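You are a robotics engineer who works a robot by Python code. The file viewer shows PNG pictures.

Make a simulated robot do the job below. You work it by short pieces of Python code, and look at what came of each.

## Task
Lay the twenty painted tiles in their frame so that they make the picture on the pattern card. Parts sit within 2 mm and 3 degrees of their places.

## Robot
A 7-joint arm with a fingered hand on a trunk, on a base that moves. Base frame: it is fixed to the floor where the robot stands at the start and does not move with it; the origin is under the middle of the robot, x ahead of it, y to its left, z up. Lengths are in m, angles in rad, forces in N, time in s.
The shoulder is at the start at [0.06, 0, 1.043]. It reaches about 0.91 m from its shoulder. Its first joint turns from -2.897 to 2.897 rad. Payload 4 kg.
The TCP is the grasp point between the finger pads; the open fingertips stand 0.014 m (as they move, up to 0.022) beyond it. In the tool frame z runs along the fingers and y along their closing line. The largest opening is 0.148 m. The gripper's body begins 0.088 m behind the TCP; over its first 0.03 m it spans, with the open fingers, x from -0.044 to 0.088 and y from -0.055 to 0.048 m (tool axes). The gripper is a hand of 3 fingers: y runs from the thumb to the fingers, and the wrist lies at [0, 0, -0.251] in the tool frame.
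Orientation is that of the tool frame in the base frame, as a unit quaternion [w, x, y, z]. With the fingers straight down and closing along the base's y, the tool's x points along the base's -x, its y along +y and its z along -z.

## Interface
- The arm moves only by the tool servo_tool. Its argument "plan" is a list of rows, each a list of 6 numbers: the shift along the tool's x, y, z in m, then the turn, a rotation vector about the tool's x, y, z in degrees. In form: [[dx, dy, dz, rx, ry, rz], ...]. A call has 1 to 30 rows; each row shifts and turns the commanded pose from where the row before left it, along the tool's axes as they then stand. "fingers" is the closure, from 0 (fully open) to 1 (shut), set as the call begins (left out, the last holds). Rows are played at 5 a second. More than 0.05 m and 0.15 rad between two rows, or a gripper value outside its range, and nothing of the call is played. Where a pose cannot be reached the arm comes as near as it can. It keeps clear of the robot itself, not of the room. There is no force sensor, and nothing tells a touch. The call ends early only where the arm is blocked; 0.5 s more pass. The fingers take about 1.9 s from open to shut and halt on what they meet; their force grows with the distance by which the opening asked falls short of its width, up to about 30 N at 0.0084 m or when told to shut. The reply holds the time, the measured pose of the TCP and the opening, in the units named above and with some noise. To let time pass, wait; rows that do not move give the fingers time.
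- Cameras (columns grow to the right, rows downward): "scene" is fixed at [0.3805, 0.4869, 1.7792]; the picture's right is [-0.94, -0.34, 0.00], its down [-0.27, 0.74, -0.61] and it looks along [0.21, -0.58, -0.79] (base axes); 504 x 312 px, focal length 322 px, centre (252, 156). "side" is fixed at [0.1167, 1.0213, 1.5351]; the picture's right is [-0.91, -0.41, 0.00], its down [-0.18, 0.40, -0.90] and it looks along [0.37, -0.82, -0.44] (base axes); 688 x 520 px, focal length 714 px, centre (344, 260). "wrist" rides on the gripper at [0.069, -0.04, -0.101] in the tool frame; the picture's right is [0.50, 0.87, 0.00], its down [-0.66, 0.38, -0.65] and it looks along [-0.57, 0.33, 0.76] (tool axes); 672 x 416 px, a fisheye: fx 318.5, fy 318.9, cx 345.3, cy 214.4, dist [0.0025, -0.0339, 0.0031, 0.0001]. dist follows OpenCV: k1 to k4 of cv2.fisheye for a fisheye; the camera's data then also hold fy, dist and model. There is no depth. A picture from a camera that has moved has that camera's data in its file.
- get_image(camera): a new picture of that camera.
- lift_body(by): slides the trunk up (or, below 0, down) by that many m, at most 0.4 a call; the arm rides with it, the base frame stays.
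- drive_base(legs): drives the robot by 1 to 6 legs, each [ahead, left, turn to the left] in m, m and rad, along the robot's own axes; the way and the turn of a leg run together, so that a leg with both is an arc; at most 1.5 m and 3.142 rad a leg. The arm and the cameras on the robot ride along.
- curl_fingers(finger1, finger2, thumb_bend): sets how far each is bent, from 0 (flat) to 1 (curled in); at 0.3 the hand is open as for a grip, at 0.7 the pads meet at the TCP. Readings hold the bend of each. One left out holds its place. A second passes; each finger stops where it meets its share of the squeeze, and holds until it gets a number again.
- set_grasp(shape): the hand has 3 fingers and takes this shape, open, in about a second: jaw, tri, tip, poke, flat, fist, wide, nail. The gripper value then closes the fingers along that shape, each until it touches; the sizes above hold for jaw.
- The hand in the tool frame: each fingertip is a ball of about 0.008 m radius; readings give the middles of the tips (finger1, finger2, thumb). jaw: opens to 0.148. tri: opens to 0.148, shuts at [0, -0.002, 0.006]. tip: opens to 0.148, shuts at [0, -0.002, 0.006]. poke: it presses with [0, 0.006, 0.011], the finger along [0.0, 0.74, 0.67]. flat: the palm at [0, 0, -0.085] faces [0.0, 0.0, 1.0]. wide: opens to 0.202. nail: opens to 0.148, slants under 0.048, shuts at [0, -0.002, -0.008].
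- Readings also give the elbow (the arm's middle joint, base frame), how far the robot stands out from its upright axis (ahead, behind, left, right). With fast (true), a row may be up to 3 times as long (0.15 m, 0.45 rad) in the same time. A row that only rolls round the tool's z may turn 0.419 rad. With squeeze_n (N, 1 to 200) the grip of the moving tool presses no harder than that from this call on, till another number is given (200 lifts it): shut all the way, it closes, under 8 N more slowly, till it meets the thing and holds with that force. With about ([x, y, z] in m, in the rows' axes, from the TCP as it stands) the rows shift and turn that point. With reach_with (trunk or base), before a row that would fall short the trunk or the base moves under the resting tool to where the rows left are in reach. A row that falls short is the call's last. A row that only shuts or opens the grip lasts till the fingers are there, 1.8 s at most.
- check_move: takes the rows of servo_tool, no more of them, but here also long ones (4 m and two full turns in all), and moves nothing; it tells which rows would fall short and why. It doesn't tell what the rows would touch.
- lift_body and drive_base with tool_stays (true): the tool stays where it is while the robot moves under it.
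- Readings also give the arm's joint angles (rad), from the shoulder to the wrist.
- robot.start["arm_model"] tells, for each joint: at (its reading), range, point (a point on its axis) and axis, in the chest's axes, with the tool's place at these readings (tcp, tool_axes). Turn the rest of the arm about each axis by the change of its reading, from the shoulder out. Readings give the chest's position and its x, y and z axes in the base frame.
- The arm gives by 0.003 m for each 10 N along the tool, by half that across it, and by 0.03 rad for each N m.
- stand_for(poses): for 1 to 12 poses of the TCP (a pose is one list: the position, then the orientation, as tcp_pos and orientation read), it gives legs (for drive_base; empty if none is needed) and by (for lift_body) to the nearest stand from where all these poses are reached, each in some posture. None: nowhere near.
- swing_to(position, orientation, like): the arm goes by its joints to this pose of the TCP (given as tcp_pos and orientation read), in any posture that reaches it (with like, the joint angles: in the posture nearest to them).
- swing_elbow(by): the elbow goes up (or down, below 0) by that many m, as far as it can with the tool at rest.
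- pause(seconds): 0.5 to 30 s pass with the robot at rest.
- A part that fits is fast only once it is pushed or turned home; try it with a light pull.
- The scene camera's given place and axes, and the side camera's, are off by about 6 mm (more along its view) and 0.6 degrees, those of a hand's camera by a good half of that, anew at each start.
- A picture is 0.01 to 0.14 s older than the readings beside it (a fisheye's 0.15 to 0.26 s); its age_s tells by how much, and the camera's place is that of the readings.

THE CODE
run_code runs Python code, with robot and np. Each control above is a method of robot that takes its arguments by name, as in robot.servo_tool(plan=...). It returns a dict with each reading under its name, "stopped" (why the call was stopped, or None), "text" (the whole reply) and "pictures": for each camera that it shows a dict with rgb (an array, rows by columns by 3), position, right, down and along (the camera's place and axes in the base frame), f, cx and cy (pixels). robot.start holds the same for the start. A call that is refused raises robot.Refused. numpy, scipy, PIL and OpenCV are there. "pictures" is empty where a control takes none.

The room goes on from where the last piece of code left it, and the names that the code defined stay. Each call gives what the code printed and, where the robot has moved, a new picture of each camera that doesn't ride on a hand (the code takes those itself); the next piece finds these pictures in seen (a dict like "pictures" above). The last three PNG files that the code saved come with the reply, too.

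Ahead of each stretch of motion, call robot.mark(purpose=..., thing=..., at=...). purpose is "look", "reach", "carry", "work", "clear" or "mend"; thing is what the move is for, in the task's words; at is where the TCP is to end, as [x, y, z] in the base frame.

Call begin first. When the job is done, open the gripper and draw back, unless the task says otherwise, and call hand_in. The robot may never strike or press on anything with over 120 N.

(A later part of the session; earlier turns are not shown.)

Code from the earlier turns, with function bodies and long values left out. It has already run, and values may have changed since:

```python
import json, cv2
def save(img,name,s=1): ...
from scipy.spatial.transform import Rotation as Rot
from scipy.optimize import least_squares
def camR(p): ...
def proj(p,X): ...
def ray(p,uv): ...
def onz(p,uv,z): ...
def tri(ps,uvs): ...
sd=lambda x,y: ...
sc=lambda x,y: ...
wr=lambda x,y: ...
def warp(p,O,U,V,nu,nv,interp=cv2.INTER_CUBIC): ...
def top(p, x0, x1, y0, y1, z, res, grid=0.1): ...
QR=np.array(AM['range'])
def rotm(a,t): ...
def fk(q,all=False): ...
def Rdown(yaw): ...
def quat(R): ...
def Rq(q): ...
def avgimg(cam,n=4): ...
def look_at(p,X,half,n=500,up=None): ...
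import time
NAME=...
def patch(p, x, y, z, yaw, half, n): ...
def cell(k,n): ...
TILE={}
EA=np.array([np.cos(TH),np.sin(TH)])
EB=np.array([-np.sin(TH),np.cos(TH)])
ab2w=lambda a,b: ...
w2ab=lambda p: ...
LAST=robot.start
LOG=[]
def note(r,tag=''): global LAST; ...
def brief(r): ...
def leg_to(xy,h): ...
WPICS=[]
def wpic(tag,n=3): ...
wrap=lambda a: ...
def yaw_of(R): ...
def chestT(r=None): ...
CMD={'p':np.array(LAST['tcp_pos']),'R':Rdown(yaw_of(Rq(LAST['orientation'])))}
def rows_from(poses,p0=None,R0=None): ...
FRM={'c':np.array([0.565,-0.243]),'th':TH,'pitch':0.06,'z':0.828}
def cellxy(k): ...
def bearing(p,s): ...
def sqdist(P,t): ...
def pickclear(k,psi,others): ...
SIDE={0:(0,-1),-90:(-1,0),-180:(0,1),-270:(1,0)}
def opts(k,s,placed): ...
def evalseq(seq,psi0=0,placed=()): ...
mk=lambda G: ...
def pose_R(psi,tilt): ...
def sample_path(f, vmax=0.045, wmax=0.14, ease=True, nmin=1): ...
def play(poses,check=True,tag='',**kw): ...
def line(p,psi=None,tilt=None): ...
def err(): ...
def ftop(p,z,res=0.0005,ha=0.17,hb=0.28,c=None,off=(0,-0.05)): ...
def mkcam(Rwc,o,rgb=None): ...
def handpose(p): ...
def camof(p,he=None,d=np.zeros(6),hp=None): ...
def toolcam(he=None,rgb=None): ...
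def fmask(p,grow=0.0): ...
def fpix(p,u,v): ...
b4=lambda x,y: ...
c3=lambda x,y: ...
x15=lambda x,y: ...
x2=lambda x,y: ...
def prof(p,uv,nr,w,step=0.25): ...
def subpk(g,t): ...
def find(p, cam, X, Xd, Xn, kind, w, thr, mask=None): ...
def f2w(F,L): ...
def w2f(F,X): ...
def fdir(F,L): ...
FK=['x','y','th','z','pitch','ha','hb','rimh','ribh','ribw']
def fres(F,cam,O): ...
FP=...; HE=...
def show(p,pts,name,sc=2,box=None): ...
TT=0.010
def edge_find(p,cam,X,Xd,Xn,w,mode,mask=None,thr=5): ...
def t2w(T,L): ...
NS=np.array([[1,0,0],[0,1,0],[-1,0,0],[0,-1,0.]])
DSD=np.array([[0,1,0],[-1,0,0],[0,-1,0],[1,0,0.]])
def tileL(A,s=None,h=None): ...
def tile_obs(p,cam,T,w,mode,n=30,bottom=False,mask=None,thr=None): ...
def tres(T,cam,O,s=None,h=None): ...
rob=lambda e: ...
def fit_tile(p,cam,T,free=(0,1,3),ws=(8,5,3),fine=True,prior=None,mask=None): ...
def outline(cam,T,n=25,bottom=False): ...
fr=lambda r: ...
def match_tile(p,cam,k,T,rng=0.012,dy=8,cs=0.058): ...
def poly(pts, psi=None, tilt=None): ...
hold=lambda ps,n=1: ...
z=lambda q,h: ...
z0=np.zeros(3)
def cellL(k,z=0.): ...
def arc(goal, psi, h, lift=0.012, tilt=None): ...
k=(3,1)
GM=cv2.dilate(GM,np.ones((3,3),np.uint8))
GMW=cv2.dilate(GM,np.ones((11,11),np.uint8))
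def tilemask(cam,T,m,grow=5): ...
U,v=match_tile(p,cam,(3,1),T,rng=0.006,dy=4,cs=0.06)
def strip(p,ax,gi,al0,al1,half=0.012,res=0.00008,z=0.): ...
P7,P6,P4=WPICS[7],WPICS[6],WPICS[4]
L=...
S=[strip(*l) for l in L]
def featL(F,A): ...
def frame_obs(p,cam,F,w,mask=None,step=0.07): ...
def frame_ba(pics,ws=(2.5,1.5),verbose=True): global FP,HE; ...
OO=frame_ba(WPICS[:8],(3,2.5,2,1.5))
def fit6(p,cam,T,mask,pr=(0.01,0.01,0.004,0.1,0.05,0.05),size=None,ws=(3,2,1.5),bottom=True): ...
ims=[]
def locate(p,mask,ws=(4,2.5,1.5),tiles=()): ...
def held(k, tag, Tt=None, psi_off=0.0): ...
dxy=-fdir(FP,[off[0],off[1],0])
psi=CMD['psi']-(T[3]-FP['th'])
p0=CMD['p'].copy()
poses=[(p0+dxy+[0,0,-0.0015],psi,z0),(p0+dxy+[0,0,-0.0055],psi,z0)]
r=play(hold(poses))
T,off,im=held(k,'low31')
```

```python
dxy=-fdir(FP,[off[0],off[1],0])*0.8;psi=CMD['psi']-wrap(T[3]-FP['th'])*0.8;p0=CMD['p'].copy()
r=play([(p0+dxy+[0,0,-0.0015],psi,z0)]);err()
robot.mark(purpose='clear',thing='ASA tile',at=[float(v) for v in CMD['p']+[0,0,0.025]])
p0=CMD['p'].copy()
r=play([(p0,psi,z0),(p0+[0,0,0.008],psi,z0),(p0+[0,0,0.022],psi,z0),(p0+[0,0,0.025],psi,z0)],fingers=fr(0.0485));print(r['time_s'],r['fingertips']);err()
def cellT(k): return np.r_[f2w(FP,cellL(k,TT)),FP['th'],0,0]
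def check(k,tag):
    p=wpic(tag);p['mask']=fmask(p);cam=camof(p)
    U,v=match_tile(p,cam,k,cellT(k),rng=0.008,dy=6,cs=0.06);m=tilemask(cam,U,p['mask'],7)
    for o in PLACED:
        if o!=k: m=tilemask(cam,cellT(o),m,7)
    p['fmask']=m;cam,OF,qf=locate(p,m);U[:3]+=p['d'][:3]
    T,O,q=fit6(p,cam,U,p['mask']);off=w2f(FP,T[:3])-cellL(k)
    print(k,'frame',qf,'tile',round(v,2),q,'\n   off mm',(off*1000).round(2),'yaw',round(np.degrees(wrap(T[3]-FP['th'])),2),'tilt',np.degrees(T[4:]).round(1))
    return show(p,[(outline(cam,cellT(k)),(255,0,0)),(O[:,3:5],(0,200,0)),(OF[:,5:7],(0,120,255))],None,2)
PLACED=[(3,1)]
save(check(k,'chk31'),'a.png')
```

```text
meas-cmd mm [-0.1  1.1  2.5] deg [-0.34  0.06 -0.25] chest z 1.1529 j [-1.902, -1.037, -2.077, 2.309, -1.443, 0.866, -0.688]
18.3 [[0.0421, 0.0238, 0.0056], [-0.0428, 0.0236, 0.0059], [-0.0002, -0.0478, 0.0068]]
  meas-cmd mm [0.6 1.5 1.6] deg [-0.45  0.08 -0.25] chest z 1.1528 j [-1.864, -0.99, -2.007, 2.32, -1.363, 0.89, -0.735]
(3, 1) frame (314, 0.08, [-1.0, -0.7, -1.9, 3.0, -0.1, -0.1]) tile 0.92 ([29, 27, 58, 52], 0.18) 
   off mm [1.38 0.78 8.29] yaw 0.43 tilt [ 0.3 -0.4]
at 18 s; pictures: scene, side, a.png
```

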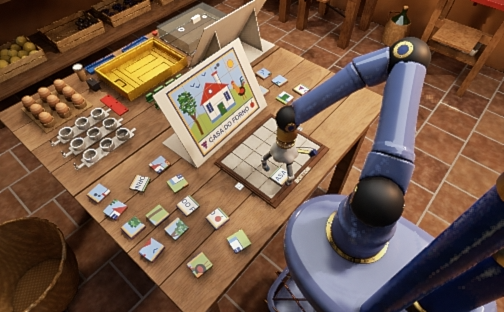

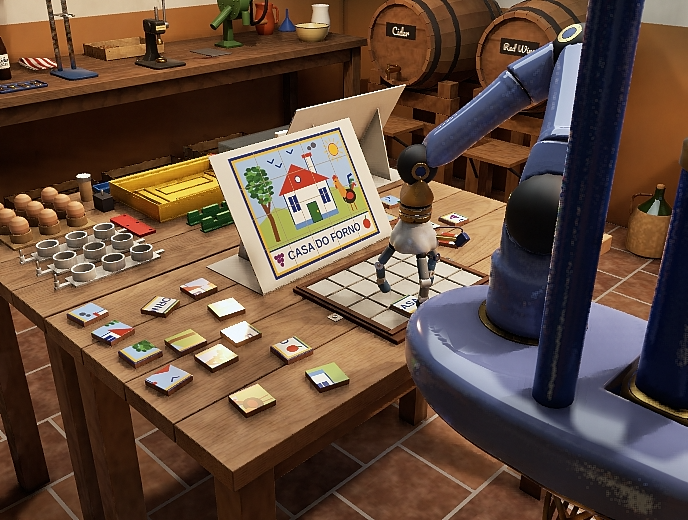

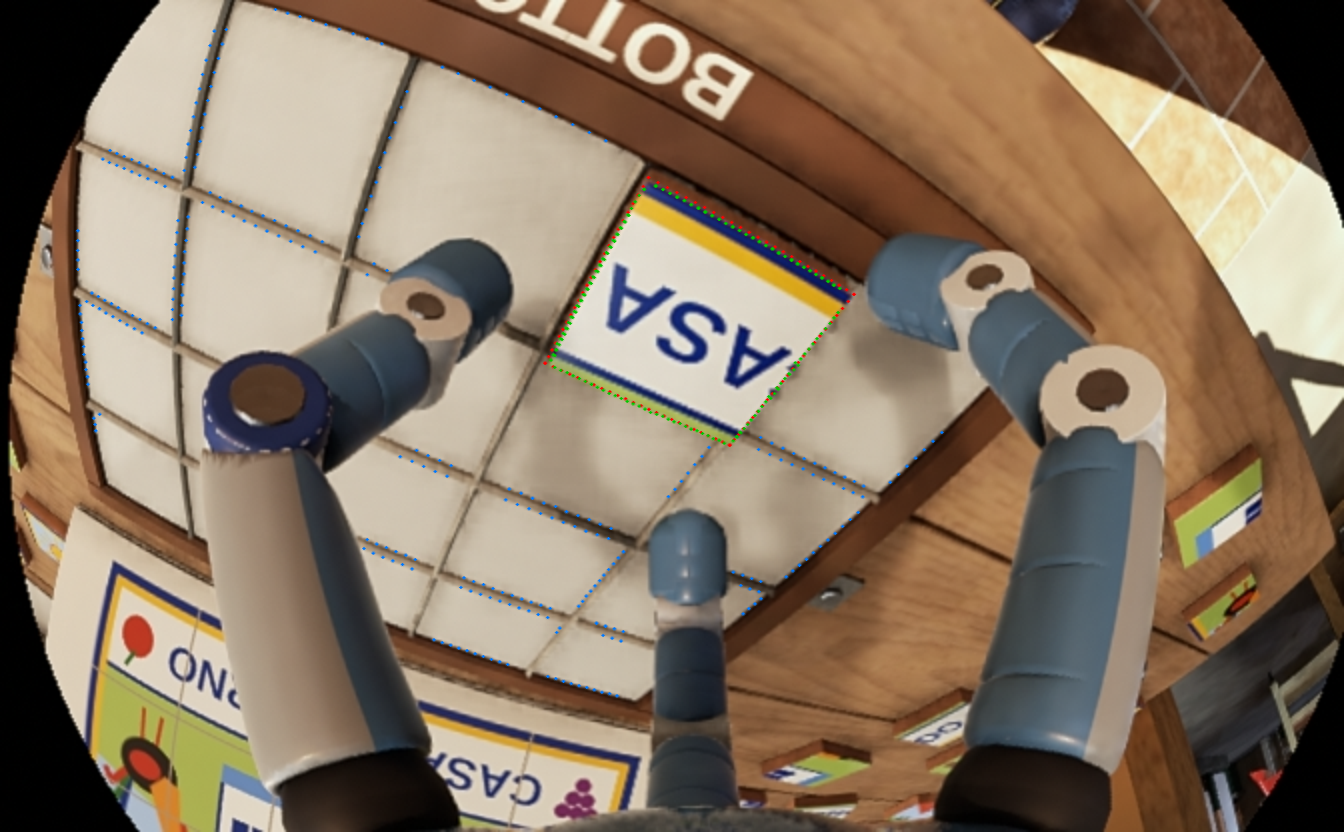

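```python
OO=frame_ba(WPICS,(2,1.5),False)
# thickness from the roof tile (1,2) and the left wall tile (2,1), seen from the side
ims=[]
for i,kk in((2,(1,2)),(3,(1,2)),(4,(1,2)),(5,(1,2)),(7,(2,1)),(8,(2,1)),(9,(2,1))):
    p=WPICS[i];cam=camof(p,HE,p['d']);T=np.r_[TILE[kk][:2],0.831,TILE[kk][2],0,0]
    U,v=match_tile(p,cam,kk,T,rng=0.015,dy=5,cs=0.06);print(i,kk,U[:2],np.degrees(U[3]).round(1),round(v,2))
    c=proj(cam,U[:3]).astype(int);x0=int(np.clip(c[0]-50,0,572));y0=int(np.clip(c[1]-50,0,316))
    ims.append(show(p,[(outline(cam,U,10,True),(0,255,0))],None,4,(x0,y0,x0+100,y0+100)))
save(np.vstack([np.hstack(ims[:4]),np.hstack(ims[4:]+[ims[0]*0])]),'a.png')
p=WPICS[9];cam=camof(p,HE,p['d']);T=cellT((3,1));O=np.vstack([tile_obs(p,cam,T,2.5,'chroma'),tile_obs(p,cam,T,2,'lin')])
for h in(0.009,0.010):
    s=least_squares(lambda x:rob(tres(np.r_[x[0],x[1],FP['z']+h,x[2],0,0],cam,O,x[3])/.35),[T[0],T[1],T[3],0.056],x_scale=.001);print(h,(w2f(FP,[s.x[0],s.x[1],0])-cellL((3,1)))[:2]*1000,np.degrees(s.x[2]-FP['th']),s.x[3],s.cost)
for i in(7,8):
    p=WPICS[i];cam=camof(p,HE,p['d']);T=p.get('T') if i==8 else np.array([0.4998,-0.1433,0.8497,np.radians(-19.98),-0.012,0.017])
    T,O,q=fit6(p,cam,T,GM);n=30;A=np.c_[np.full(n,2),np.linspace(-.9,.5,n),np.ones(n)];o=t2w(T,np.zeros(3))
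    uv,nr,ok,st=edge_find(p,cam,t2w(T,tileL(A)),t2w(T,DSD[2])-o,-(t2w(T,NS[2])-o),2.5,'chroma',GM);Ob=np.c_[A,uv,nr][ok]
    print(ok.sum(),least_squares(lambda x:rob(tres(T,cam,Ob,None,x[0])/.3),[0.01],x_scale=.001).x)
```

```text
[432, 381, 212, 46, 86, 76, 113, 404, 410, 314] [0.09, 0.13, 0.11, 0.05, 0.08, 0.08, 0.06, 0.07, 0.09, 0.08]
{'x': (563.18, 0.48), 'y': (-234.95, 0.54), 'th': (-354.17, 1.89), 'z': (830.6, 0.33), 'pitch': (59.88, 0.1), 'ha': (118.52, 0.24), 'hb': (148.55, 0.23), 'rimh': (1.54, 0.42), 'ribh': (3.6, 0.06), 'ribw': (3.25, 0.1)} -20.292297814356125
[ 0.001  -0.0005  0.     -0.0078  0.0083 -0.0026] [0.0003 0.0003 0.0001 0.0007 0.0007 0.0019]
2 (1, 2) [ 0.5284 -0.505 ] -6.0 0.53
3 (1, 2) [ 0.526 -0.502] -1.0 0.97
4 (1, 2) [ 0.5269 -0.502 ] 0.0 0.97
5 (1, 2) [ 0.5252 -0.5156] -7.0 0.51
7 (2, 1) [0.552 0.126] 143.0 0.91
8 (2, 1) [0.552 0.126] 143.0 0.91
9 (2, 1) [0.5366 0.1196] 137.0 0.0
0.009 [1.0187 0.6204] 0.3366579824189994 0.055928503417847886 43.89062070549527
0.01 [0.4963 0.2999] 0.3366596957381813 0.055511841110690914 43.890620578601464
20 [0.0108]
20 [0.0108]
at 18 s; pictures: a.png
```

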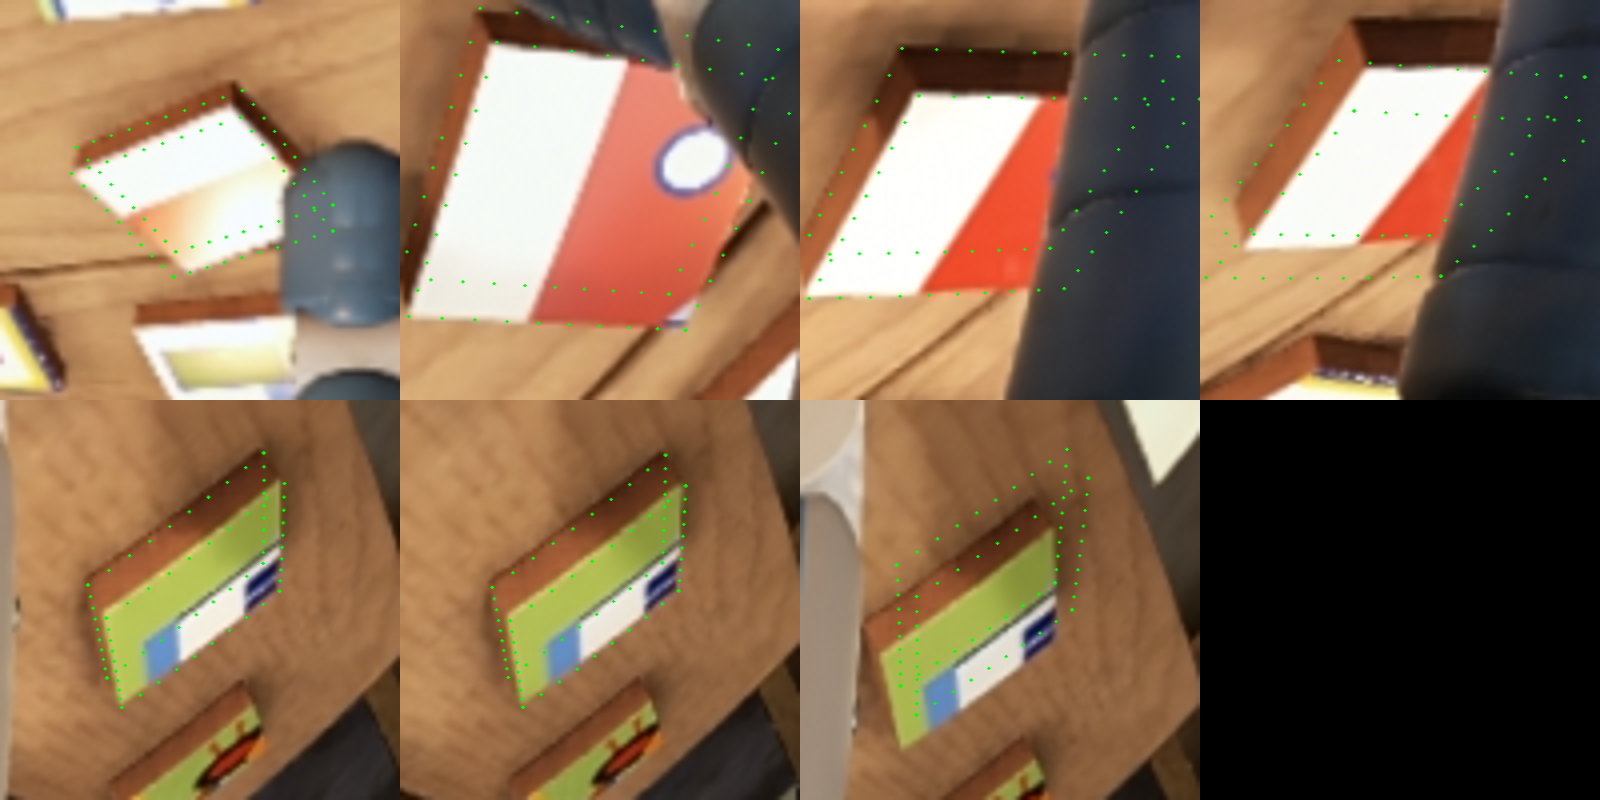

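```python
TS=0.0555;TT=0.0103;ZT=0.8307
for kk in TILE: TILE[kk][:2]+=[-0.004,0.007]
TILE[(1,2)]=np.array([0.5265,-0.502,np.radians(-0.5)]);TILE[(2,1)]=np.array([0.552,0.126,np.radians(143)])
FRM.update(c=np.array([FP['x'],FP['y']]),th=FP['th'])
def jac(q):
    T,P,A=fk(q,True);return T,np.vstack([np.cross(A,T[:3,3]-P).T,A.T]),P
def ikstep(q,p,R,Cinv,W=None,it=6):
    G=Cinv@np.block([[R,np.reshape(p,(3,1))],[np.zeros((1,3)),1]])
    for i in range(it):
        T,J,P=jac(q);e=np.r_[G[:3,3]-T[:3,3],Rot.from_matrix(G[:3,:3]@T[:3,:3].T).as_rotvec()]
        if np.abs(e).max()<2e-4:break
        Wi=np.ones(7) if W is None else W
        q=q+Wi*(J.T@np.linalg.solve((J*Wi)@J.T+1e-5*np.eye(6),e))
    return q,np.abs(e).max()
L=[x[1] for x in LOG]
for a,b in zip(L[1:-1],L[2:]):
    if np.linalg.norm(np.array(a['tcp_pos'])-b['tcp_pos'])<0.02: continue
    q=np.array(a['joint angles']);Ci=np.linalg.inv(chestT(b));pa,pb=np.array(a['tcp_pos']),np.array(b['tcp_pos']);ya,yb=yaw_of(Rq(a['orientation'])),yaw_of(Rq(b['orientation']))
    for s in np.linspace(0,1,21)[1:]: q,e=ikstep(q,pa+(pb-pa)*s,Rdown(ya+wrap(yb-ya)*s),Ci)
    print(np.round(q,2),np.round(b['joint angles'],2))
print(LAST['text'])
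```

```text
[-1.57 -0.67 -2.29  1.92 -0.66  0.86 -1.21] [-1.53 -0.69 -2.24  1.92 -0.7   0.89 -1.18]
[-1.93 -1.   -2.57  1.39 -0.61  0.93 -0.37] [-1.79 -1.12 -2.28  1.38 -0.9   1.06 -0.22]
[-1.73 -1.09 -2.32  1.6  -0.97  0.9  -0.12] [-1.7  -1.12 -2.27  1.6  -1.03  0.94 -0.1 ]
[-1.91 -1.01 -2.07  2.32 -1.42  0.85 -0.69] [-1.9  -1.02 -2.06  2.32 -1.42  0.87 -0.69]
[-1.86 -0.99 -2.01  2.32 -1.36  0.89 -0.74] [-1.86 -0.99 -2.01  2.32 -1.36  0.89 -0.74]
time_s: 18.3
tcp_pos: [0.4991, -0.1491, 0.8746]
orientation: [0.0, 0.174, 0.985, -0.004]
width: 0.0813
shape: jaw
bend: [0.48, 0.48, 0.48]
fingertips: [[0.0421, 0.0238, 0.0056], [-0.0428, 0.0236, 0.0059], [-0.0002, -0.0478, 0.0068]]
joint angles: [-1.864, -0.99, -2.007, 2.32, -1.363, 0.89, -0.735]
elbow: [0.2556, -0.2343, 1.3238]
joints allow a turn about the tool's z of: [4.014, -2.269]
trunk travel left (down, up): [-0.586, 0.004]
robot x, y, heading: [0.1835, 0.0757, -0.349]
stands out: [0.446, 0.311, 0.324, 0.35]
chest position: [0.1842, 0.0763, 1.1528]
chest axes: [[0.9401, -0.3408, -0.0001], [0.3408, 0.9401, 0.0], [0.0001, -0.0001, 1.0]]
at 18 s; pictures: none, as the robot has not moved
```

```python
cw=lambda i:camof(WPICS[i],HE,WPICS[i]['d'])
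BR=tri([cw(2),cw(3),cw(4),cw(7)],[x2(756,632),x2(1216,383),x2(1228,515),x2(62,527)]);print(BR,w2ab(BR[0]))
print(w2ab(onz(cw(2),x2(1238,515),0.822)),[w2ab(np.array(v)) for v in[(0.9403,-0.1432),(0.8089,-0.5483),(0.7999,-0.0936),(0.6658,-0.4972)]])
```

```text
(array([ 0.6686, -0.4835,  0.8215]), [array([-0.7, -0.2]), array([ 0.3, -0.1]), array([-0.1, -1.2]), array([-0.2,  0.9])]) [ 0.7936 -0.2257]
[0.7886 0.2061] [array([0.9326, 0.187 ]), array([ 0.9476, -0.2386]), array([0.7837, 0.1856]), array([ 0.7957, -0.2395])]
at 18 s; pictures: none, as the robot has not moved
```

```python
CB=np.array([0.790,0.8215]);CT_=np.array([0.941,1.088]);CBR=(-0.228,0.205)
def card_dist(X):
    X=np.atleast_2d(X);a=X[:,:2]@EA;b=X[:,:2]@EB;d=CT_-CB;L=np.linalg.norm(d);d=d/L
    s=np.clip((a-CB[0])*d[0]+(X[:,2]-CB[1])*d[1],0,L)
    return np.sqrt((a-CB[0]-s*d[0])**2+(X[:,2]-CB[1]-s*d[1])**2+(b-np.clip(b,*CBR))**2)
HS=[]
for u in([0.866,0.5],[-0.866,0.5],[0,-1]):
    for r_,z_,R_ in((0.05,0.004,0.0105),(0.054,-0.016,0.012),(0.061,-0.034,0.012),(0.068,-0.052,0.014),(0.052,-0.072,0.013),(0.038,-0.092,0.016)): HS.append([u[0]*r_,u[1]*r_,z_,R_])
HS+=[[0,0,-0.105,0.04],[0,0,-0.13,0.042],[0,0,-0.165,0.04],[0,0,-0.205,0.045],[0,0,-0.251,0.05],[0.072,-0.042,-0.105,0.02],[0.05,-0.03,-0.115,0.015]];HS=np.array(HS)
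def hand_clear(p,R): return (card_dist(p+HS[:,:3]@R.T)-HS[:,3]).min()
def arc(goal,psi,h,tilt=None,bulge=0.,start=None):
    p0,a0,t0=start or (CMD['p'].copy(),CMD['psi'],CMD['tilt'].copy());goal=np.array(goal,float);t1=t0 if tilt is None else np.array(tilt)
    def f(s):
        u=np.clip((s-0.03)/0.94,0,1);u=u*u*(3-2*u)
        base=p0[2]+(goal[2]-p0[2])*s;top_=max(h-0.5*(p0[2]+goal[2]),0)
        q=p0+(goal-p0)*u;q[2]=base+top_*(1-abs(2*s-1)**3);q[:2]+=bulge*4*u*(1-u)*EA
        return q,a0+(psi-a0)*u,t0+(t1-t0)*u
    return f
def safe_arc(goal,psi,h,start=None,tilt=None,need=0.02,sh=None):
    sh=(chestT()@[0.06,0,0,1])[:2] if sh is None else sh;best=None
    for b in(0,-0.015,0.015,-0.03,0.03,-0.05,0.05,-0.07,0.07,-0.1):
        f=arc(goal,psi,h,tilt,b,start);P=[f(s) for s in np.linspace(0,1,25)]
        cs=[hand_clear(q,pose_R(a,t)) for q,a,t in P];ds=[np.linalg.norm(q[:2]-sh) for q,a,t in P]
        m=min(min(cs)-min(need,cs[0],cs[-1]),min(ds)-min(0.30,ds[0],ds[-1]))
        if m>-1e-3: return f
        if best is None or m>best[0]: best=(m,f)
    return best[1]
def simpath(q,poses,Ci):
    mj=9;me=0
    for p,a,t in poses:
        room=np.minimum(q-QR[:,0],QR[:,1]-q);W=np.clip((room-0.15)/0.3,0.03,1);W[3]=1
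        q,e=ikstep(q,p,pose_R(a,t),Ci,W,4);room=np.minimum(q-QR[:,0],QR[:,1]-q);mj=min(mj,room.min());me=max(me,e)
    return q,mj,me
ZG=0.8362;ZH=0.855;ZP=0.861
def dropcost(k,g,placed):
    dc=0
    for g2,d in SIDE.items():
        if g2==g: continue
        n=(k[0]+d[0],k[1]+d[1])
        if n in placed: dc=max(dc,1)
        elif not(0<=n[0]<4 and 0<=n[1]<5): dc=max(dc,0.2)
    return dc
def expand(st,k,Ci,sh,wd=150):
    cost,q,pos,psi,placed,seq=st;out=[]
    for g in SIDE:
        others=[o for o in TILE if o!=k and o not in placed]
        cl=pickclear(k,TILE[k][2]+np.radians(g),others) if others else 1
        if cl<0.005: continue
        d0=wrap(TILE[k][2]+np.radians(g)-psi);d1=wrap(FP['th']-TILE[k][2])
        for e0 in [d0]+([d0-2*np.pi*np.sign(d0)] if abs(d0)>2.0 else []):
            a=np.r_[TILE[k][:2],ZH];f=arc(a,psi+e0,0.88,start=(pos,psi,z0))
            q1,m1,er1=simpath(q,[f(s) for s in np.linspace(0,1,10)[1:]],Ci)
            if m1<0.15 or er1>0.01: continue
            for e1 in [d1]+([d1-2*np.pi*np.sign(d1)] if abs(d1)>2.6 else []):
                b=np.r_[cellxy(k),ZP];f=arc(b,psi+e0+e1,0.88,start=(a,psi+e0,z0))
                q2,m2,er2=simpath(q1,[f(s) for s in np.linspace(0,1,10)[1:]],Ci)
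                if m2<0.15 or er2>0.01: continue
                dc=dropcost(k,g,placed)
                c=max(np.degrees(abs(e0))-60,0)+np.degrees(abs(e1))+dc*wd+max(0.35-min(m1,m2),0)*300
                out.append((cost+c,q2,b,psi+e0+e1,placed|{k},seq+[(k,g,round(np.degrees(e0)),round(np.degrees(e1)),dc,round(float(min(m1,m2)),2),round(float(q1[6]),1),round(float(q2[6]),1))]))
    return out
def beam(st,ks,Ci,sh,width=4,tmax=200):
    sts=[st];t0=time.time()
    for n in range(len(ks)):
        ns=[x for s in sts for k in ks if k not in s[4] for x in expand(s,k,Ci,sh)]
        hcost=lambda x:x[0]+sum(np.degrees(abs(wrap(FP['th']-TILE[k][2])))+150*min(dropcost(k,g,x[4]) for g in SIDE) for k in ks if k not in x[4])
        ns.sort(key=hcost);sts=[];seen_=set()
        for x in ns:
            key=(frozenset(x[4]),x[5][-1][:2])
            if key not in seen_: seen_.add(key);sts.append(x)
            if len(sts)>=width:break
    return sts[0]
t0=time.time()
st=(0,np.array(LAST['joint angles']),CMD['p'].copy(),CMD['psi'],set(PLACED),[])
B1=beam(st,[(2,1),(2,4),(3,4),(1,0),(3,2),(0,2),(2,0),(2,3)],np.linalg.inv(chestT()),None,3)
print(time.time()-t0,B1[0],B1[1].round(2))
for x in B1[5]: print(x,NAME[x[0]])
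```

```text
Traceback (most recent call last):
  File "code34", line 76, in <module>
    B1=beam(st,[(2,1),(2,4),(3,4),(1,0),(3,2),(0,2),(2,0),(2,3)],np.linalg.inv(chestT()),None,3)
  File "code34", line 73, in beam
    return sts[0]
           ~~~^^^
IndexError: list index out of range
at 18 s; pictures: none, as the robot has not moved
```

```python
Ci=np.linalg.inv(chestT())
for k in [(2,1),(2,4),(3,4),(1,0),(3,2),(0,2),(2,0),(2,3)]:
    print(k,[x[5][-1] for x in expand(st,k,Ci,None)])
for k in [(2,1),(3,4),(2,0)]:
  for g in SIDE:
    a=np.r_[TILE[k][:2],ZH];e0=wrap(TILE[k][2]+np.radians(g)-CMD['psi']);f=arc(a,CMD['psi']+e0,0.88)
    print(k,g,round(np.degrees(e0)),simpath(st[1],[f(s) for s in np.linspace(0,1,20)[1:]],Ci))
```

```text
(2, 1) []
(2, 4) []
(3, 4) []
(1, 0) []
(3, 2) []
(0, 2) []
(2, 0) []
(2, 3) []
(2, 1) 0 163 (array([-2.6721, -1.2204, -1.9189,  2.3483, -1.5484,  1.0825, -2.6034]), np.float64(0.11751327538648271), np.float64(0.00018890588388176255))
(2, 1) -90 73 (array([-2.6874, -1.1827, -1.9431,  2.3483, -1.5323,  1.041 , -1.0339]), np.float64(0.11747236315066134), np.float64(0.0001917552839719172))
(2, 1) -180 -17 (array([-2.7063, -1.1405, -1.9717,  2.3483, -1.5133,  0.9939,  0.5346]), np.float64(0.11746652742762809), np.float64(0.0001537229180834654))
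(2, 1) -270 -107 (array([-2.7261, -1.1002, -2.0008,  2.3483, -1.4941,  0.9484,  2.1017]), np.float64(0.11749924571663817), np.float64(0.0001639868368651376))
(3, 4) 0 -98 (array([-2.7164, -1.1093, -2.0716,  2.0355, -1.3153,  0.9472,  1.5487]), np.float64(0.14591618966585918), np.float64(0.00012247723566705115))
(3, 4) -90 172 (array([-2.6052, -1.3641, -1.8528,  2.0355, -1.5058,  1.2287, -3.1129]), np.float64(-0.11097079487420336), np.float64(0.00010793796154073831))
(3, 4) -180 82 (array([-2.6549, -1.2274, -1.9616,  2.0355, -1.4113,  1.0798, -1.5604]), np.float64(0.20740309007960533), np.float64(0.00019486565989106363))
(3, 4) -270 -8 (array([-2.6843, -1.1662, -2.0163,  2.0356, -1.3638,  1.0116, -0.004 ]), np.float64(0.17805913379545002), np.float64(0.00019923954528046817))
(2, 0) 0 86 (array([-3.1177, -1.4748, -1.8943,  1.0879, -1.3302,  1.3326, -2.0509]), np.float64(-0.255360082551388), np.float64(0.00012274491012839568))
(2, 0) -90 -4 (array([-3.1207, -1.4664, -1.9098,  1.0879, -1.3147,  1.3236, -0.4824]), np.float64(-0.25831165155314073), np.float64(0.00012706604030177527))
(2, 0) -180 -94 (array([-3.1234, -1.4591, -1.9232,  1.0877, -1.3012,  1.3159,  1.0861]), np.float64(-0.26103694215018924), np.float64(0.00013526989957945312))
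(2, 0) -270 176 (array([-3.0987, -1.5461, -1.768 ,  1.0878, -1.4564,  1.408 , -3.608 ]), np.float64(-0.6060276347282509), np.float64(0.00010823129279274353))
at 18 s; pictures: none, as the robot has not moved
```

```python
def ik_normal(p,psi,Ci,j7=None):
    l=Ci@np.r_[p,1];b=np.arctan2(l[1],l[0]-0.06);rel=psi-np.arctan2(Ci[0,1],Ci[0,0])
    q=np.array([-b,0.7,0,1.7,0,0.75,wrap(-np.pi/2-rel+b)])
    for i in range(6): q,e=ikstep(q,np.array(p),Rdown(psi),Ci,np.array([1,1,0.001,1,1,1,1]))
    return q,e
def simpath(q,poses,Ci):
    mj=9;me=0
    for p,a,t in poses:
        room=np.minimum(q-QR[:,0],QR[:,1]-q);W=np.clip((room-0.15)/0.3,0.03,1);W[3]=1
        q,e=ikstep(q,p,pose_R(a,t),Ci,W,4);room=np.minimum(q-QR[:,0],QR[:,1]-q);room[3]+=0.25;mj=min(mj,room.min());me=max(me,e)
    return q,mj,me
t0=time.time();RES=[]
p0=np.r_[ab2w(0.53,0.15),0.95]
for ps in(FP['th'],FP['th']-2.0):
    q,e=ik_normal(p0,ps,Ci);print(q,e)
    B=beam((0,q,p0,ps,set(PLACED),[]),[(2,1),(2,4),(3,4),(1,0),(3,2),(0,2),(2,0),(2,3)],Ci,None,3);RES.append(B)
    print(time.time()-t0,B[0],B[1].round(2))
    for x in B[5]: print(x,NAME[x[0]])
```

```text
[-0.0456  0.2943 -0.      2.3337 -0.0003  0.5133 -1.5185] 1.8420273235064677e-06
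12.539825677871704 1368.2922978143563 [ 0.27  0.76 -0.33  1.93  0.46  0.53 -0.92]
((2, 4), -90, -6, -84, 0.2, 0.48, -0.7, -0.9) rooster
((3, 2), 0, -6, 96, 0.2, 0.58, 0.2, -1.9) DO F
((0, 2), -180, 8, -188, 0.2, 0.55, -1.0, 0.7) bird and roof top
((3, 4), -90, -8, 98, 0.2, 0.56, 1.4, -1.0) apple
((1, 0), 0, -2, 92, 0, 0.65, 0.3, -1.6) tree crown
((2, 0), -90, -4, -86, 0.2, 0.66, -1.0, -0.5) tree trunk
((2, 1), -180, 73, -163, 1, 0.44, -0.7, 0.5) left wall
((2, 3), -90, -8, 98, 1, 0.71, 1.6, -0.9) right wall
[-0.0456  0.2943 -0.      2.3336 -0.0003  0.5133  0.4816] 1.839980597162505e-06
24.24796485900879 1346.5845956287126 [ 0.76  0.75  0.27  1.93 -0.38  0.51 -0.22]
((2, 4), -180, 19, -84, 0, 0.48, 1.0, 0.7) rooster
((3, 4), -90, -8, 98, 0.2, 0.56, 1.8, -0.5) apple
((3, 2), 0, -6, 96, 0.2, 0.58, 0.6, -1.3) DO F
((0, 2), -90, 98, -188, 0, 0.55, -2.1, -0.1) bird and roof top
((1, 0), 0, -2, 92, 0, 0.88, 0.8, -1.0) tree crown
((2, 0), -90, -4, -86, 0.2, 0.66, -0.7, 0.3) tree trunk
((2, 1), -180, 73, -163, 1, 0.44, 0.1, 1.2) left wall
((2, 3), -90, -8, 98, 1, 0.71, 1.9, -0.2) right wall
at 18 s; pictures: none, as the robot has not moved
```

```python
ORDER1=[((2,3),-90),((3,2),0),((2,4),0),((0,2),-90),((1,0),0),((2,0),-90),((3,4),-90),((2,1),-180)]
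pl=set(PLACED)
for k,g in ORDER1:
    ps=TILE[k][2]+np.radians(g)
    print(k,g,'card',round(hand_clear(np.r_[TILE[k][:2],ZG],Rdown(ps)),3),round(hand_clear(np.r_[cellxy(k),0.85],Rdown(FP['th']+np.radians(g))),3),'tiles',round(pickclear(k,ps,[o for o in TILE if o!=k and o not in pl]),3),dropcost(k,g,pl));pl.add(k)
C=chestT()
for zs in(0.96,1.0):
    pS=np.r_[ab2w(0.53,0.08),zs];f=line(pS);qS,m,e=simpath(np.array(LAST['joint angles']),[f(s) for s in np.linspace(0,1,8)],Ci)
    pE=np.r_[ab2w(0.56,0.26),zs];psE=TILE[(2,3)][2]-np.pi/2;qE,e=ik_normal(pE,psE,Ci);print(qS.round(2),qE.round(2))
    for s in np.linspace(0,1,9):
        T=C@fk(qS+(qE-qS)*s);print('  ',w2ab(T[:3,3]).round(2),T[2,3].round(2),T[:3,2].round(2))
```

```text
(2, 3) -90 card 0.025 0.177 tiles 0.024 0
(3, 2) 0 card 0.098 0.212 tiles 0.01 0.2
(2, 4) 0 card 0.288 0.158 tiles 0.049 0.2
(0, 2) -90 card 0.242 0.059 tiles 0.01 0
(1, 0) 0 card 0.17 0.099 tiles 0.021 0
(2, 0) -90 card 0.148 0.176 tiles 0.021 0.2
(3, 4) -90 card 0.163 0.236 tiles 0.026 0.2
(2, 1) -180 card 0.269 0.157 tiles 0.249 1
[-1.85 -0.86 -1.73  2.31 -1.08  1.01 -0.76] [-0.34  0.37 -0.    2.15 -0.    0.62  2.05]
   [0.53 0.08] 0.96 [-0.  0. -1.]
   [0.55 0.08] 1.03 [ 0.14 -0.06 -0.99]
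   [0.57 0.08] 1.09 [ 0.23 -0.13 -0.96]
   [0.57 0.1 ] 1.12 [ 0.28 -0.2  -0.94]
   [0.58 0.13] 1.13 [ 0.28 -0.24 -0.93]
   [0.58 0.17] 1.11 [ 0.24 -0.25 -0.94]
   [0.58 0.2 ] 1.07 [ 0.18 -0.21 -0.96]
   [0.58 0.23] 1.02 [ 0.09 -0.13 -0.99]
   [0.56 0.26] 0.96 [-0.  0. -1.]
[-1.77 -0.81 -1.61  2.28 -0.96  1.08 -0.83] [-0.34  0.29 -0.    2.12 -0.    0.74  2.05]
   [0.53 0.08] 1.0 [-0.  0. -1.]
   [0.55 0.08] 1.06 [ 0.12 -0.06 -0.99]
   [0.55 0.09] 1.11 [ 0.2  -0.12 -0.97]
   [0.56 0.11] 1.14 [ 0.24 -0.18 -0.96]
   [0.56 0.14] 1.14 [ 0.24 -0.21 -0.95]
   [0.57 0.17] 1.13 [ 0.21 -0.22 -0.95]
   [0.57 0.2 ] 1.09 [ 0.15 -0.19 -0.97]
   [0.57 0.23] 1.05 [ 0.08 -0.12 -0.99]
   [0.56 0.26] 1.0 [-0.  0. -1.]
at 18 s; pictures: none, as the robot has not moved
```

```python
k=(2,3);psE=TILE[k][2]-np.pi/2
robot.mark(purpose='reach',thing='right wall tile',at=[float(TILE[k][0]),float(TILE[k][1]),ZG])
r=play(sample_path(line(np.r_[ab2w(0.535,0.06),0.945])),fingers=fr(0.051))
pE=np.r_[ab2w(0.60,0.275),0.96];qE,e=ik_normal(pE,psE,Ci)
r=note(robot.swing_to(position=[float(v) for v in pE],orientation=quat(Rdown(psE)),like=[float(v) for v in qE]),'swing');print(r['text'])
CMD.update(p=pE,psi=psE,tilt=np.zeros(3),R=Rdown(psE));err()
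p=wpic('swung');save(p['rgb'],'a.png',2)
```

```text
time_s: 22.5
tcp_pos: [0.658, 0.0538, 0.9603]
orientation: [0.0, 0.97, -0.245, 0.001]
width: 0.0855
shape: jaw
bend: [0.47, 0.47, 0.47]
fingertips: [[0.0434, 0.025, 0.006], [-0.0434, 0.0261, 0.0066], [0.0002, -0.0509, 0.0053]]
joint angles: [-0.367, 0.463, -0.026, 1.984, 0.017, 0.693, 2.046]
elbow: [0.4244, 0.0567, 1.4341]
trunk travel left (down, up): [-0.586, 0.004]
robot x, y, heading: [0.1835, 0.0757, -0.349]
stands out: [0.553, 0.311, 0.324, 0.31]
chest position: [0.1833, 0.0765, 1.1505]
chest axes: [[0.9401, -0.3408, -0.0001], [0.3408, 0.9401, -0.0001], [0.0001, 0.0, 1.0]]
  meas-cmd mm [0.1 0.6 0.3] deg [-0.03 -0.11 -0.35] chest z 1.1505 j [-0.367, 0.463, -0.026, 1.984, 0.017, 0.693, 2.046]
at 23 s; pictures: scene, side, a.png
```

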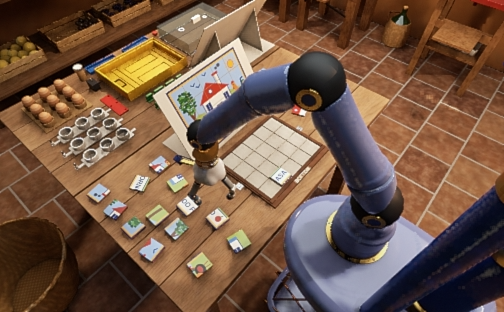

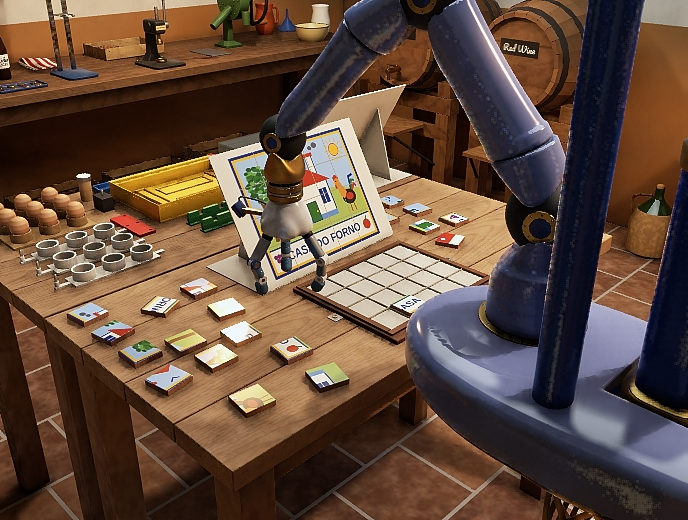

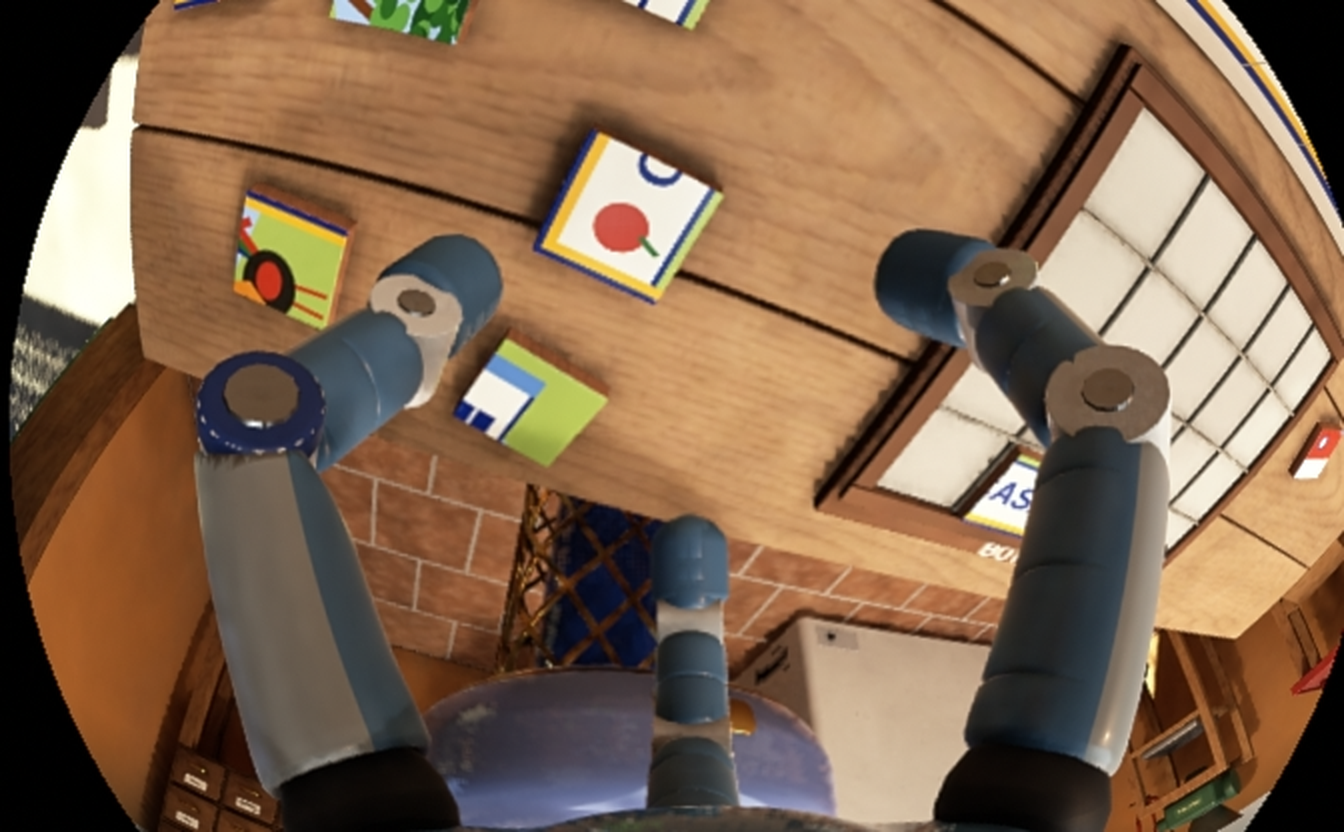

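```python
def update_tiles(p,ks,rng=0.012,thr=0.8):
    cam=camof(p,HE,p.get('d',np.zeros(6)))
    for kk in ks:
        T=np.r_[TILE[kk][:2],ZT,TILE[kk][2],0,0];c=proj(cam,T[:3])
        if not(20<c[0]<650 and 10<c[1]<380) or np.linalg.norm(T[:3]-cam['position'])>0.33: continue
        U,v=match_tile(p,cam,kk,T,rng=rng,dy=6,cs=0.06)
        if v>thr:
            print('   seen',kk,NAME[kk],round(v,2),((U[:2]-T[:2])*1000).round(1),round(np.degrees(U[3]-T[3]),1));TILE[kk]=np.r_[U[:2],U[3]]
def loose(): return [o for o in TILE if o not in PLACED]
def see_tile(k,tag,rng=0.014):
    p=wpic(tag);p['mask']=fmask(p,-0.001);cam=camof(p);R,t=p['hp']
    U,v=match_tile(p,cam,k,np.r_[TILE[k][:2],ZT,TILE[k][2],0,0],rng=rng,dy=7,cs=0.06)
    T,O,q=fit6(p,cam,U,p['mask'],pr=(0.01,0.01,0.0007,0.1,0.002,0.002));Tt=R.T@(T[:3]-t);dy=wrap(T[3]-yaw_of(R))
    print(k,NAME[k],'match',round(v,2),q,'moved',((T[:2]-TILE[k][:2])*1000).round(1),'z',round(T[2],4),'tool',(Tt*1000).round(1),'yaw',round(np.degrees(dy),2))
    p['T']=T;im=show(p,[(outline(cam,T),(255,0,0)),(O[:,3:5],(0,200,0))],None,1)
    ok=v>0.7 and sum(q[0])>50
    if ok: TILE[k]=np.r_[T[:2],T[3]]
    return ok,T,Tt,dy,p,im
def choose_psi(target,goal,h=0.885):
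    # the way round that keeps the joints in range
    d=wrap(target-CMD['psi']);Ci=np.linalg.inv(chestT());best=None
    for e in (d,d-2*np.pi*np.sign(d)):
        f=arc(goal,CMD['psi']+e,h);q,m,er=simpath(np.array(LAST['joint angles']),[f(s) for s in np.linspace(0,1,16)[1:]],Ci)
        if m>0.12 and er<0.01: return CMD['psi']+e
        print('   way',round(np.degrees(e)),'margin',round(m,2),round(er,3))
    raise RuntimeError('no way')
def lifted(goal,psi,h,rise,tilt=None):
    pre=[(CMD['p']+[0,0,dz],CMD['psi'],CMD['tilt'].copy()) for dz in rise]
    st=pre[-1] if pre else None
    return pre+sample_path(safe_arc(goal,psi,h,start=st,tilt=tilt))
def settle(ps):
    return ps+[ps[-1]]
def reach(k,g,rise=(0.012,),h=0.885):
    goal=np.r_[TILE[k][:2],ZH];psi=choose_psi(TILE[k][2]+np.radians(g),goal,h)
    robot.mark(purpose='reach',thing=NAME[k]+' tile',at=[float(goal[0]),float(goal[1]),ZG])
    play(settle(lifted(goal,psi,h,rise)),fingers=fr(0.0505));err()
    return see_tile(k,'hov%d%d'%k)
p=WPICS[-1];p['mask']=fmask(p);cam,OF,q=locate(p,p['mask']);print(q);update_tiles(p,[(3,4),(2,4),(2,1)])
k,g=ORDER1[0]
ok,T,Tt,dy,p,im=reach(k,g,(),0.9)
save(p['rgb'],'a.png',2)
```

```text
(115, 0.22, [-0.1, 0.0, 1.6, -6.2, 2.9, 6.7])
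   seen (3, 4) apple 0.95 [-1.8 -3.6] 1.0
   seen (2, 4) rooster 0.95 [-3.6 -2.7] -1.0
   seen (2, 1) left wall 0.94 [-0.4 -2.2] -1.0
  meas-cmd mm [ 0.6 -0.2  0.2] deg [-0.03 -0.11 -0.02] chest z 1.1505 j [-0.276, 1.096, -0.042, 1.122, 0.047, 0.922, 1.941]
(2, 3) right wall match 0.67 ([55, 60, 30, 47], 0.17) moved [-1.7 -2.7] z 0.8317 tool [-1.1  3.3 23.3] yaw 87.45
at 25 s; pictures: scene, side, a.png
```

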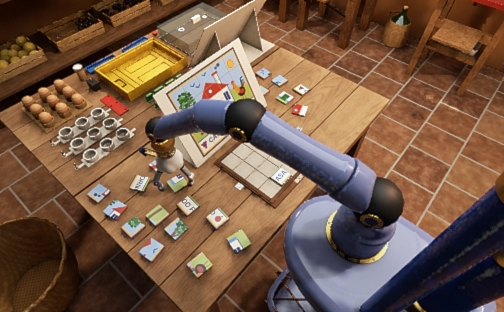

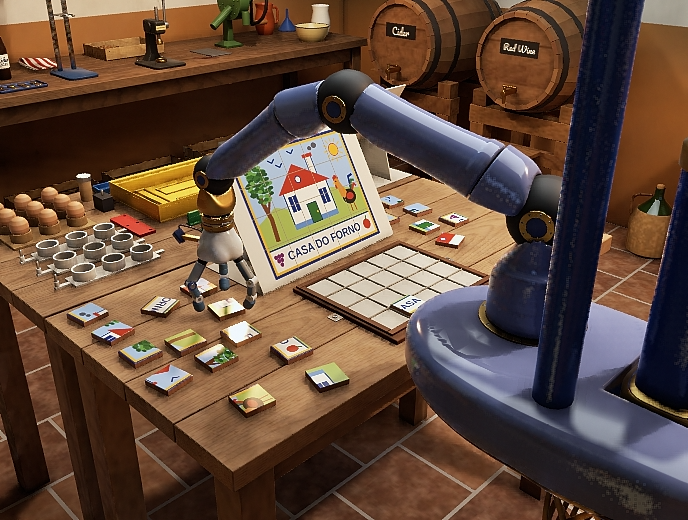

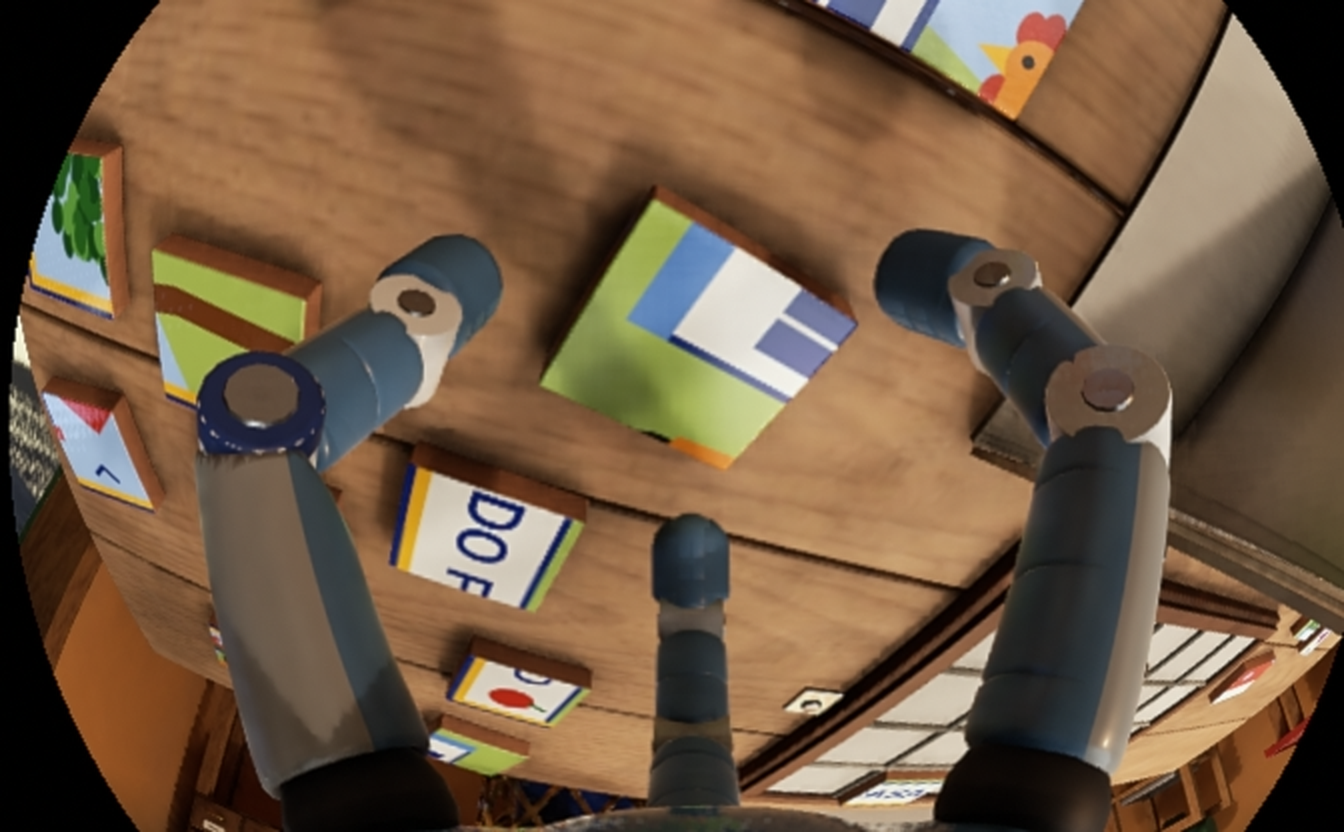

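```python
def see_tile(k,tag,rng=0.014):
    p=wpic(tag);p['mask']=fmask(p,-0.001);cam=camof(p);R,t=p['hp']
    U,v=match_tile(p,cam,k,np.r_[TILE[k][:2],ZT,TILE[k][2],0,0],rng=rng,dy=7,cs=0.06)
    T,O,q=fit6(p,cam,U,p['mask'],pr=(0.01,0.01,0.0007,0.1,0.002,0.002));Tt=R.T@(T[:3]-t);dy=wrap(T[3]-yaw_of(R))
    print(k,NAME[k],'match',round(v,2),q,'moved',((T[:2]-TILE[k][:2])*1000).round(1),'z',round(T[2],4),'tool',(Tt*1000).round(1),'yaw',round(np.degrees(dy),2))
    p['T']=T;im=show(p,[(outline(cam,T),(255,0,0)),(O[:,3:5],(0,200,0))],None,1)
    ok=v>0.55 and sum(q[0])>70 and sorted(q[0])[1]>8
    if ok: TILE[k]=np.r_[T[:2],T[3]]
    return ok,T,Tt,dy,p,im
GT=np.array([0,0.001,0.0052])
def lower(k,g,Tt,dy):
    da=wrap(dy+np.radians(g));psi=CMD['psi']+da;R=CMD['R']
    goal=CMD['p']+R@Tt-pose_R(psi,CMD['tilt'])@GT;p0=CMD['p'].copy();tl=CMD['tilt'].copy()
    lat=np.linalg.norm((goal-p0)[:2]);n=int(np.ceil(max(lat/0.012,abs(da)/0.12)))
    poses=[(z(p0+(goal-p0)*(i+1)/n,p0[2]-0.005*(i+1)/n),CMD['psi']+da*(i+1)/n,tl) for i in range(n)]
    poses+=[(z(goal,goal[2]+0.004),psi,tl),(goal,psi,tl)]
    play(settle(poses));err()
    return see_tile(k,'dn%d%d'%k,0.006)
TILE[k]=np.r_[T[:2],T[3]]
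ok,T,Tt,dy,p,im=lower(k,g,Tt,dy);print(LAST['fingertips']);save(im,'a.png',2)
```

```text
meas-cmd mm [-0.5 -0.6 -0.1] deg [ 0.11 -0.03 -0.19] chest z 1.1505 j [-0.279, 1.124, -0.052, 1.127, 0.059, 0.89, 1.977]
(2, 3) right wall match 0.67 ([51, 59, 26, 47], 0.2) moved [-1.7 -0.2] z 0.8278 tool [-0.6  0.3  8.6] yaw 90.11
[[0.0434, 0.025, 0.006], [-0.0434, 0.0261, 0.0066], [0.0002, -0.0509, 0.0053]]
at 26 s; pictures: scene, side, a.png
```

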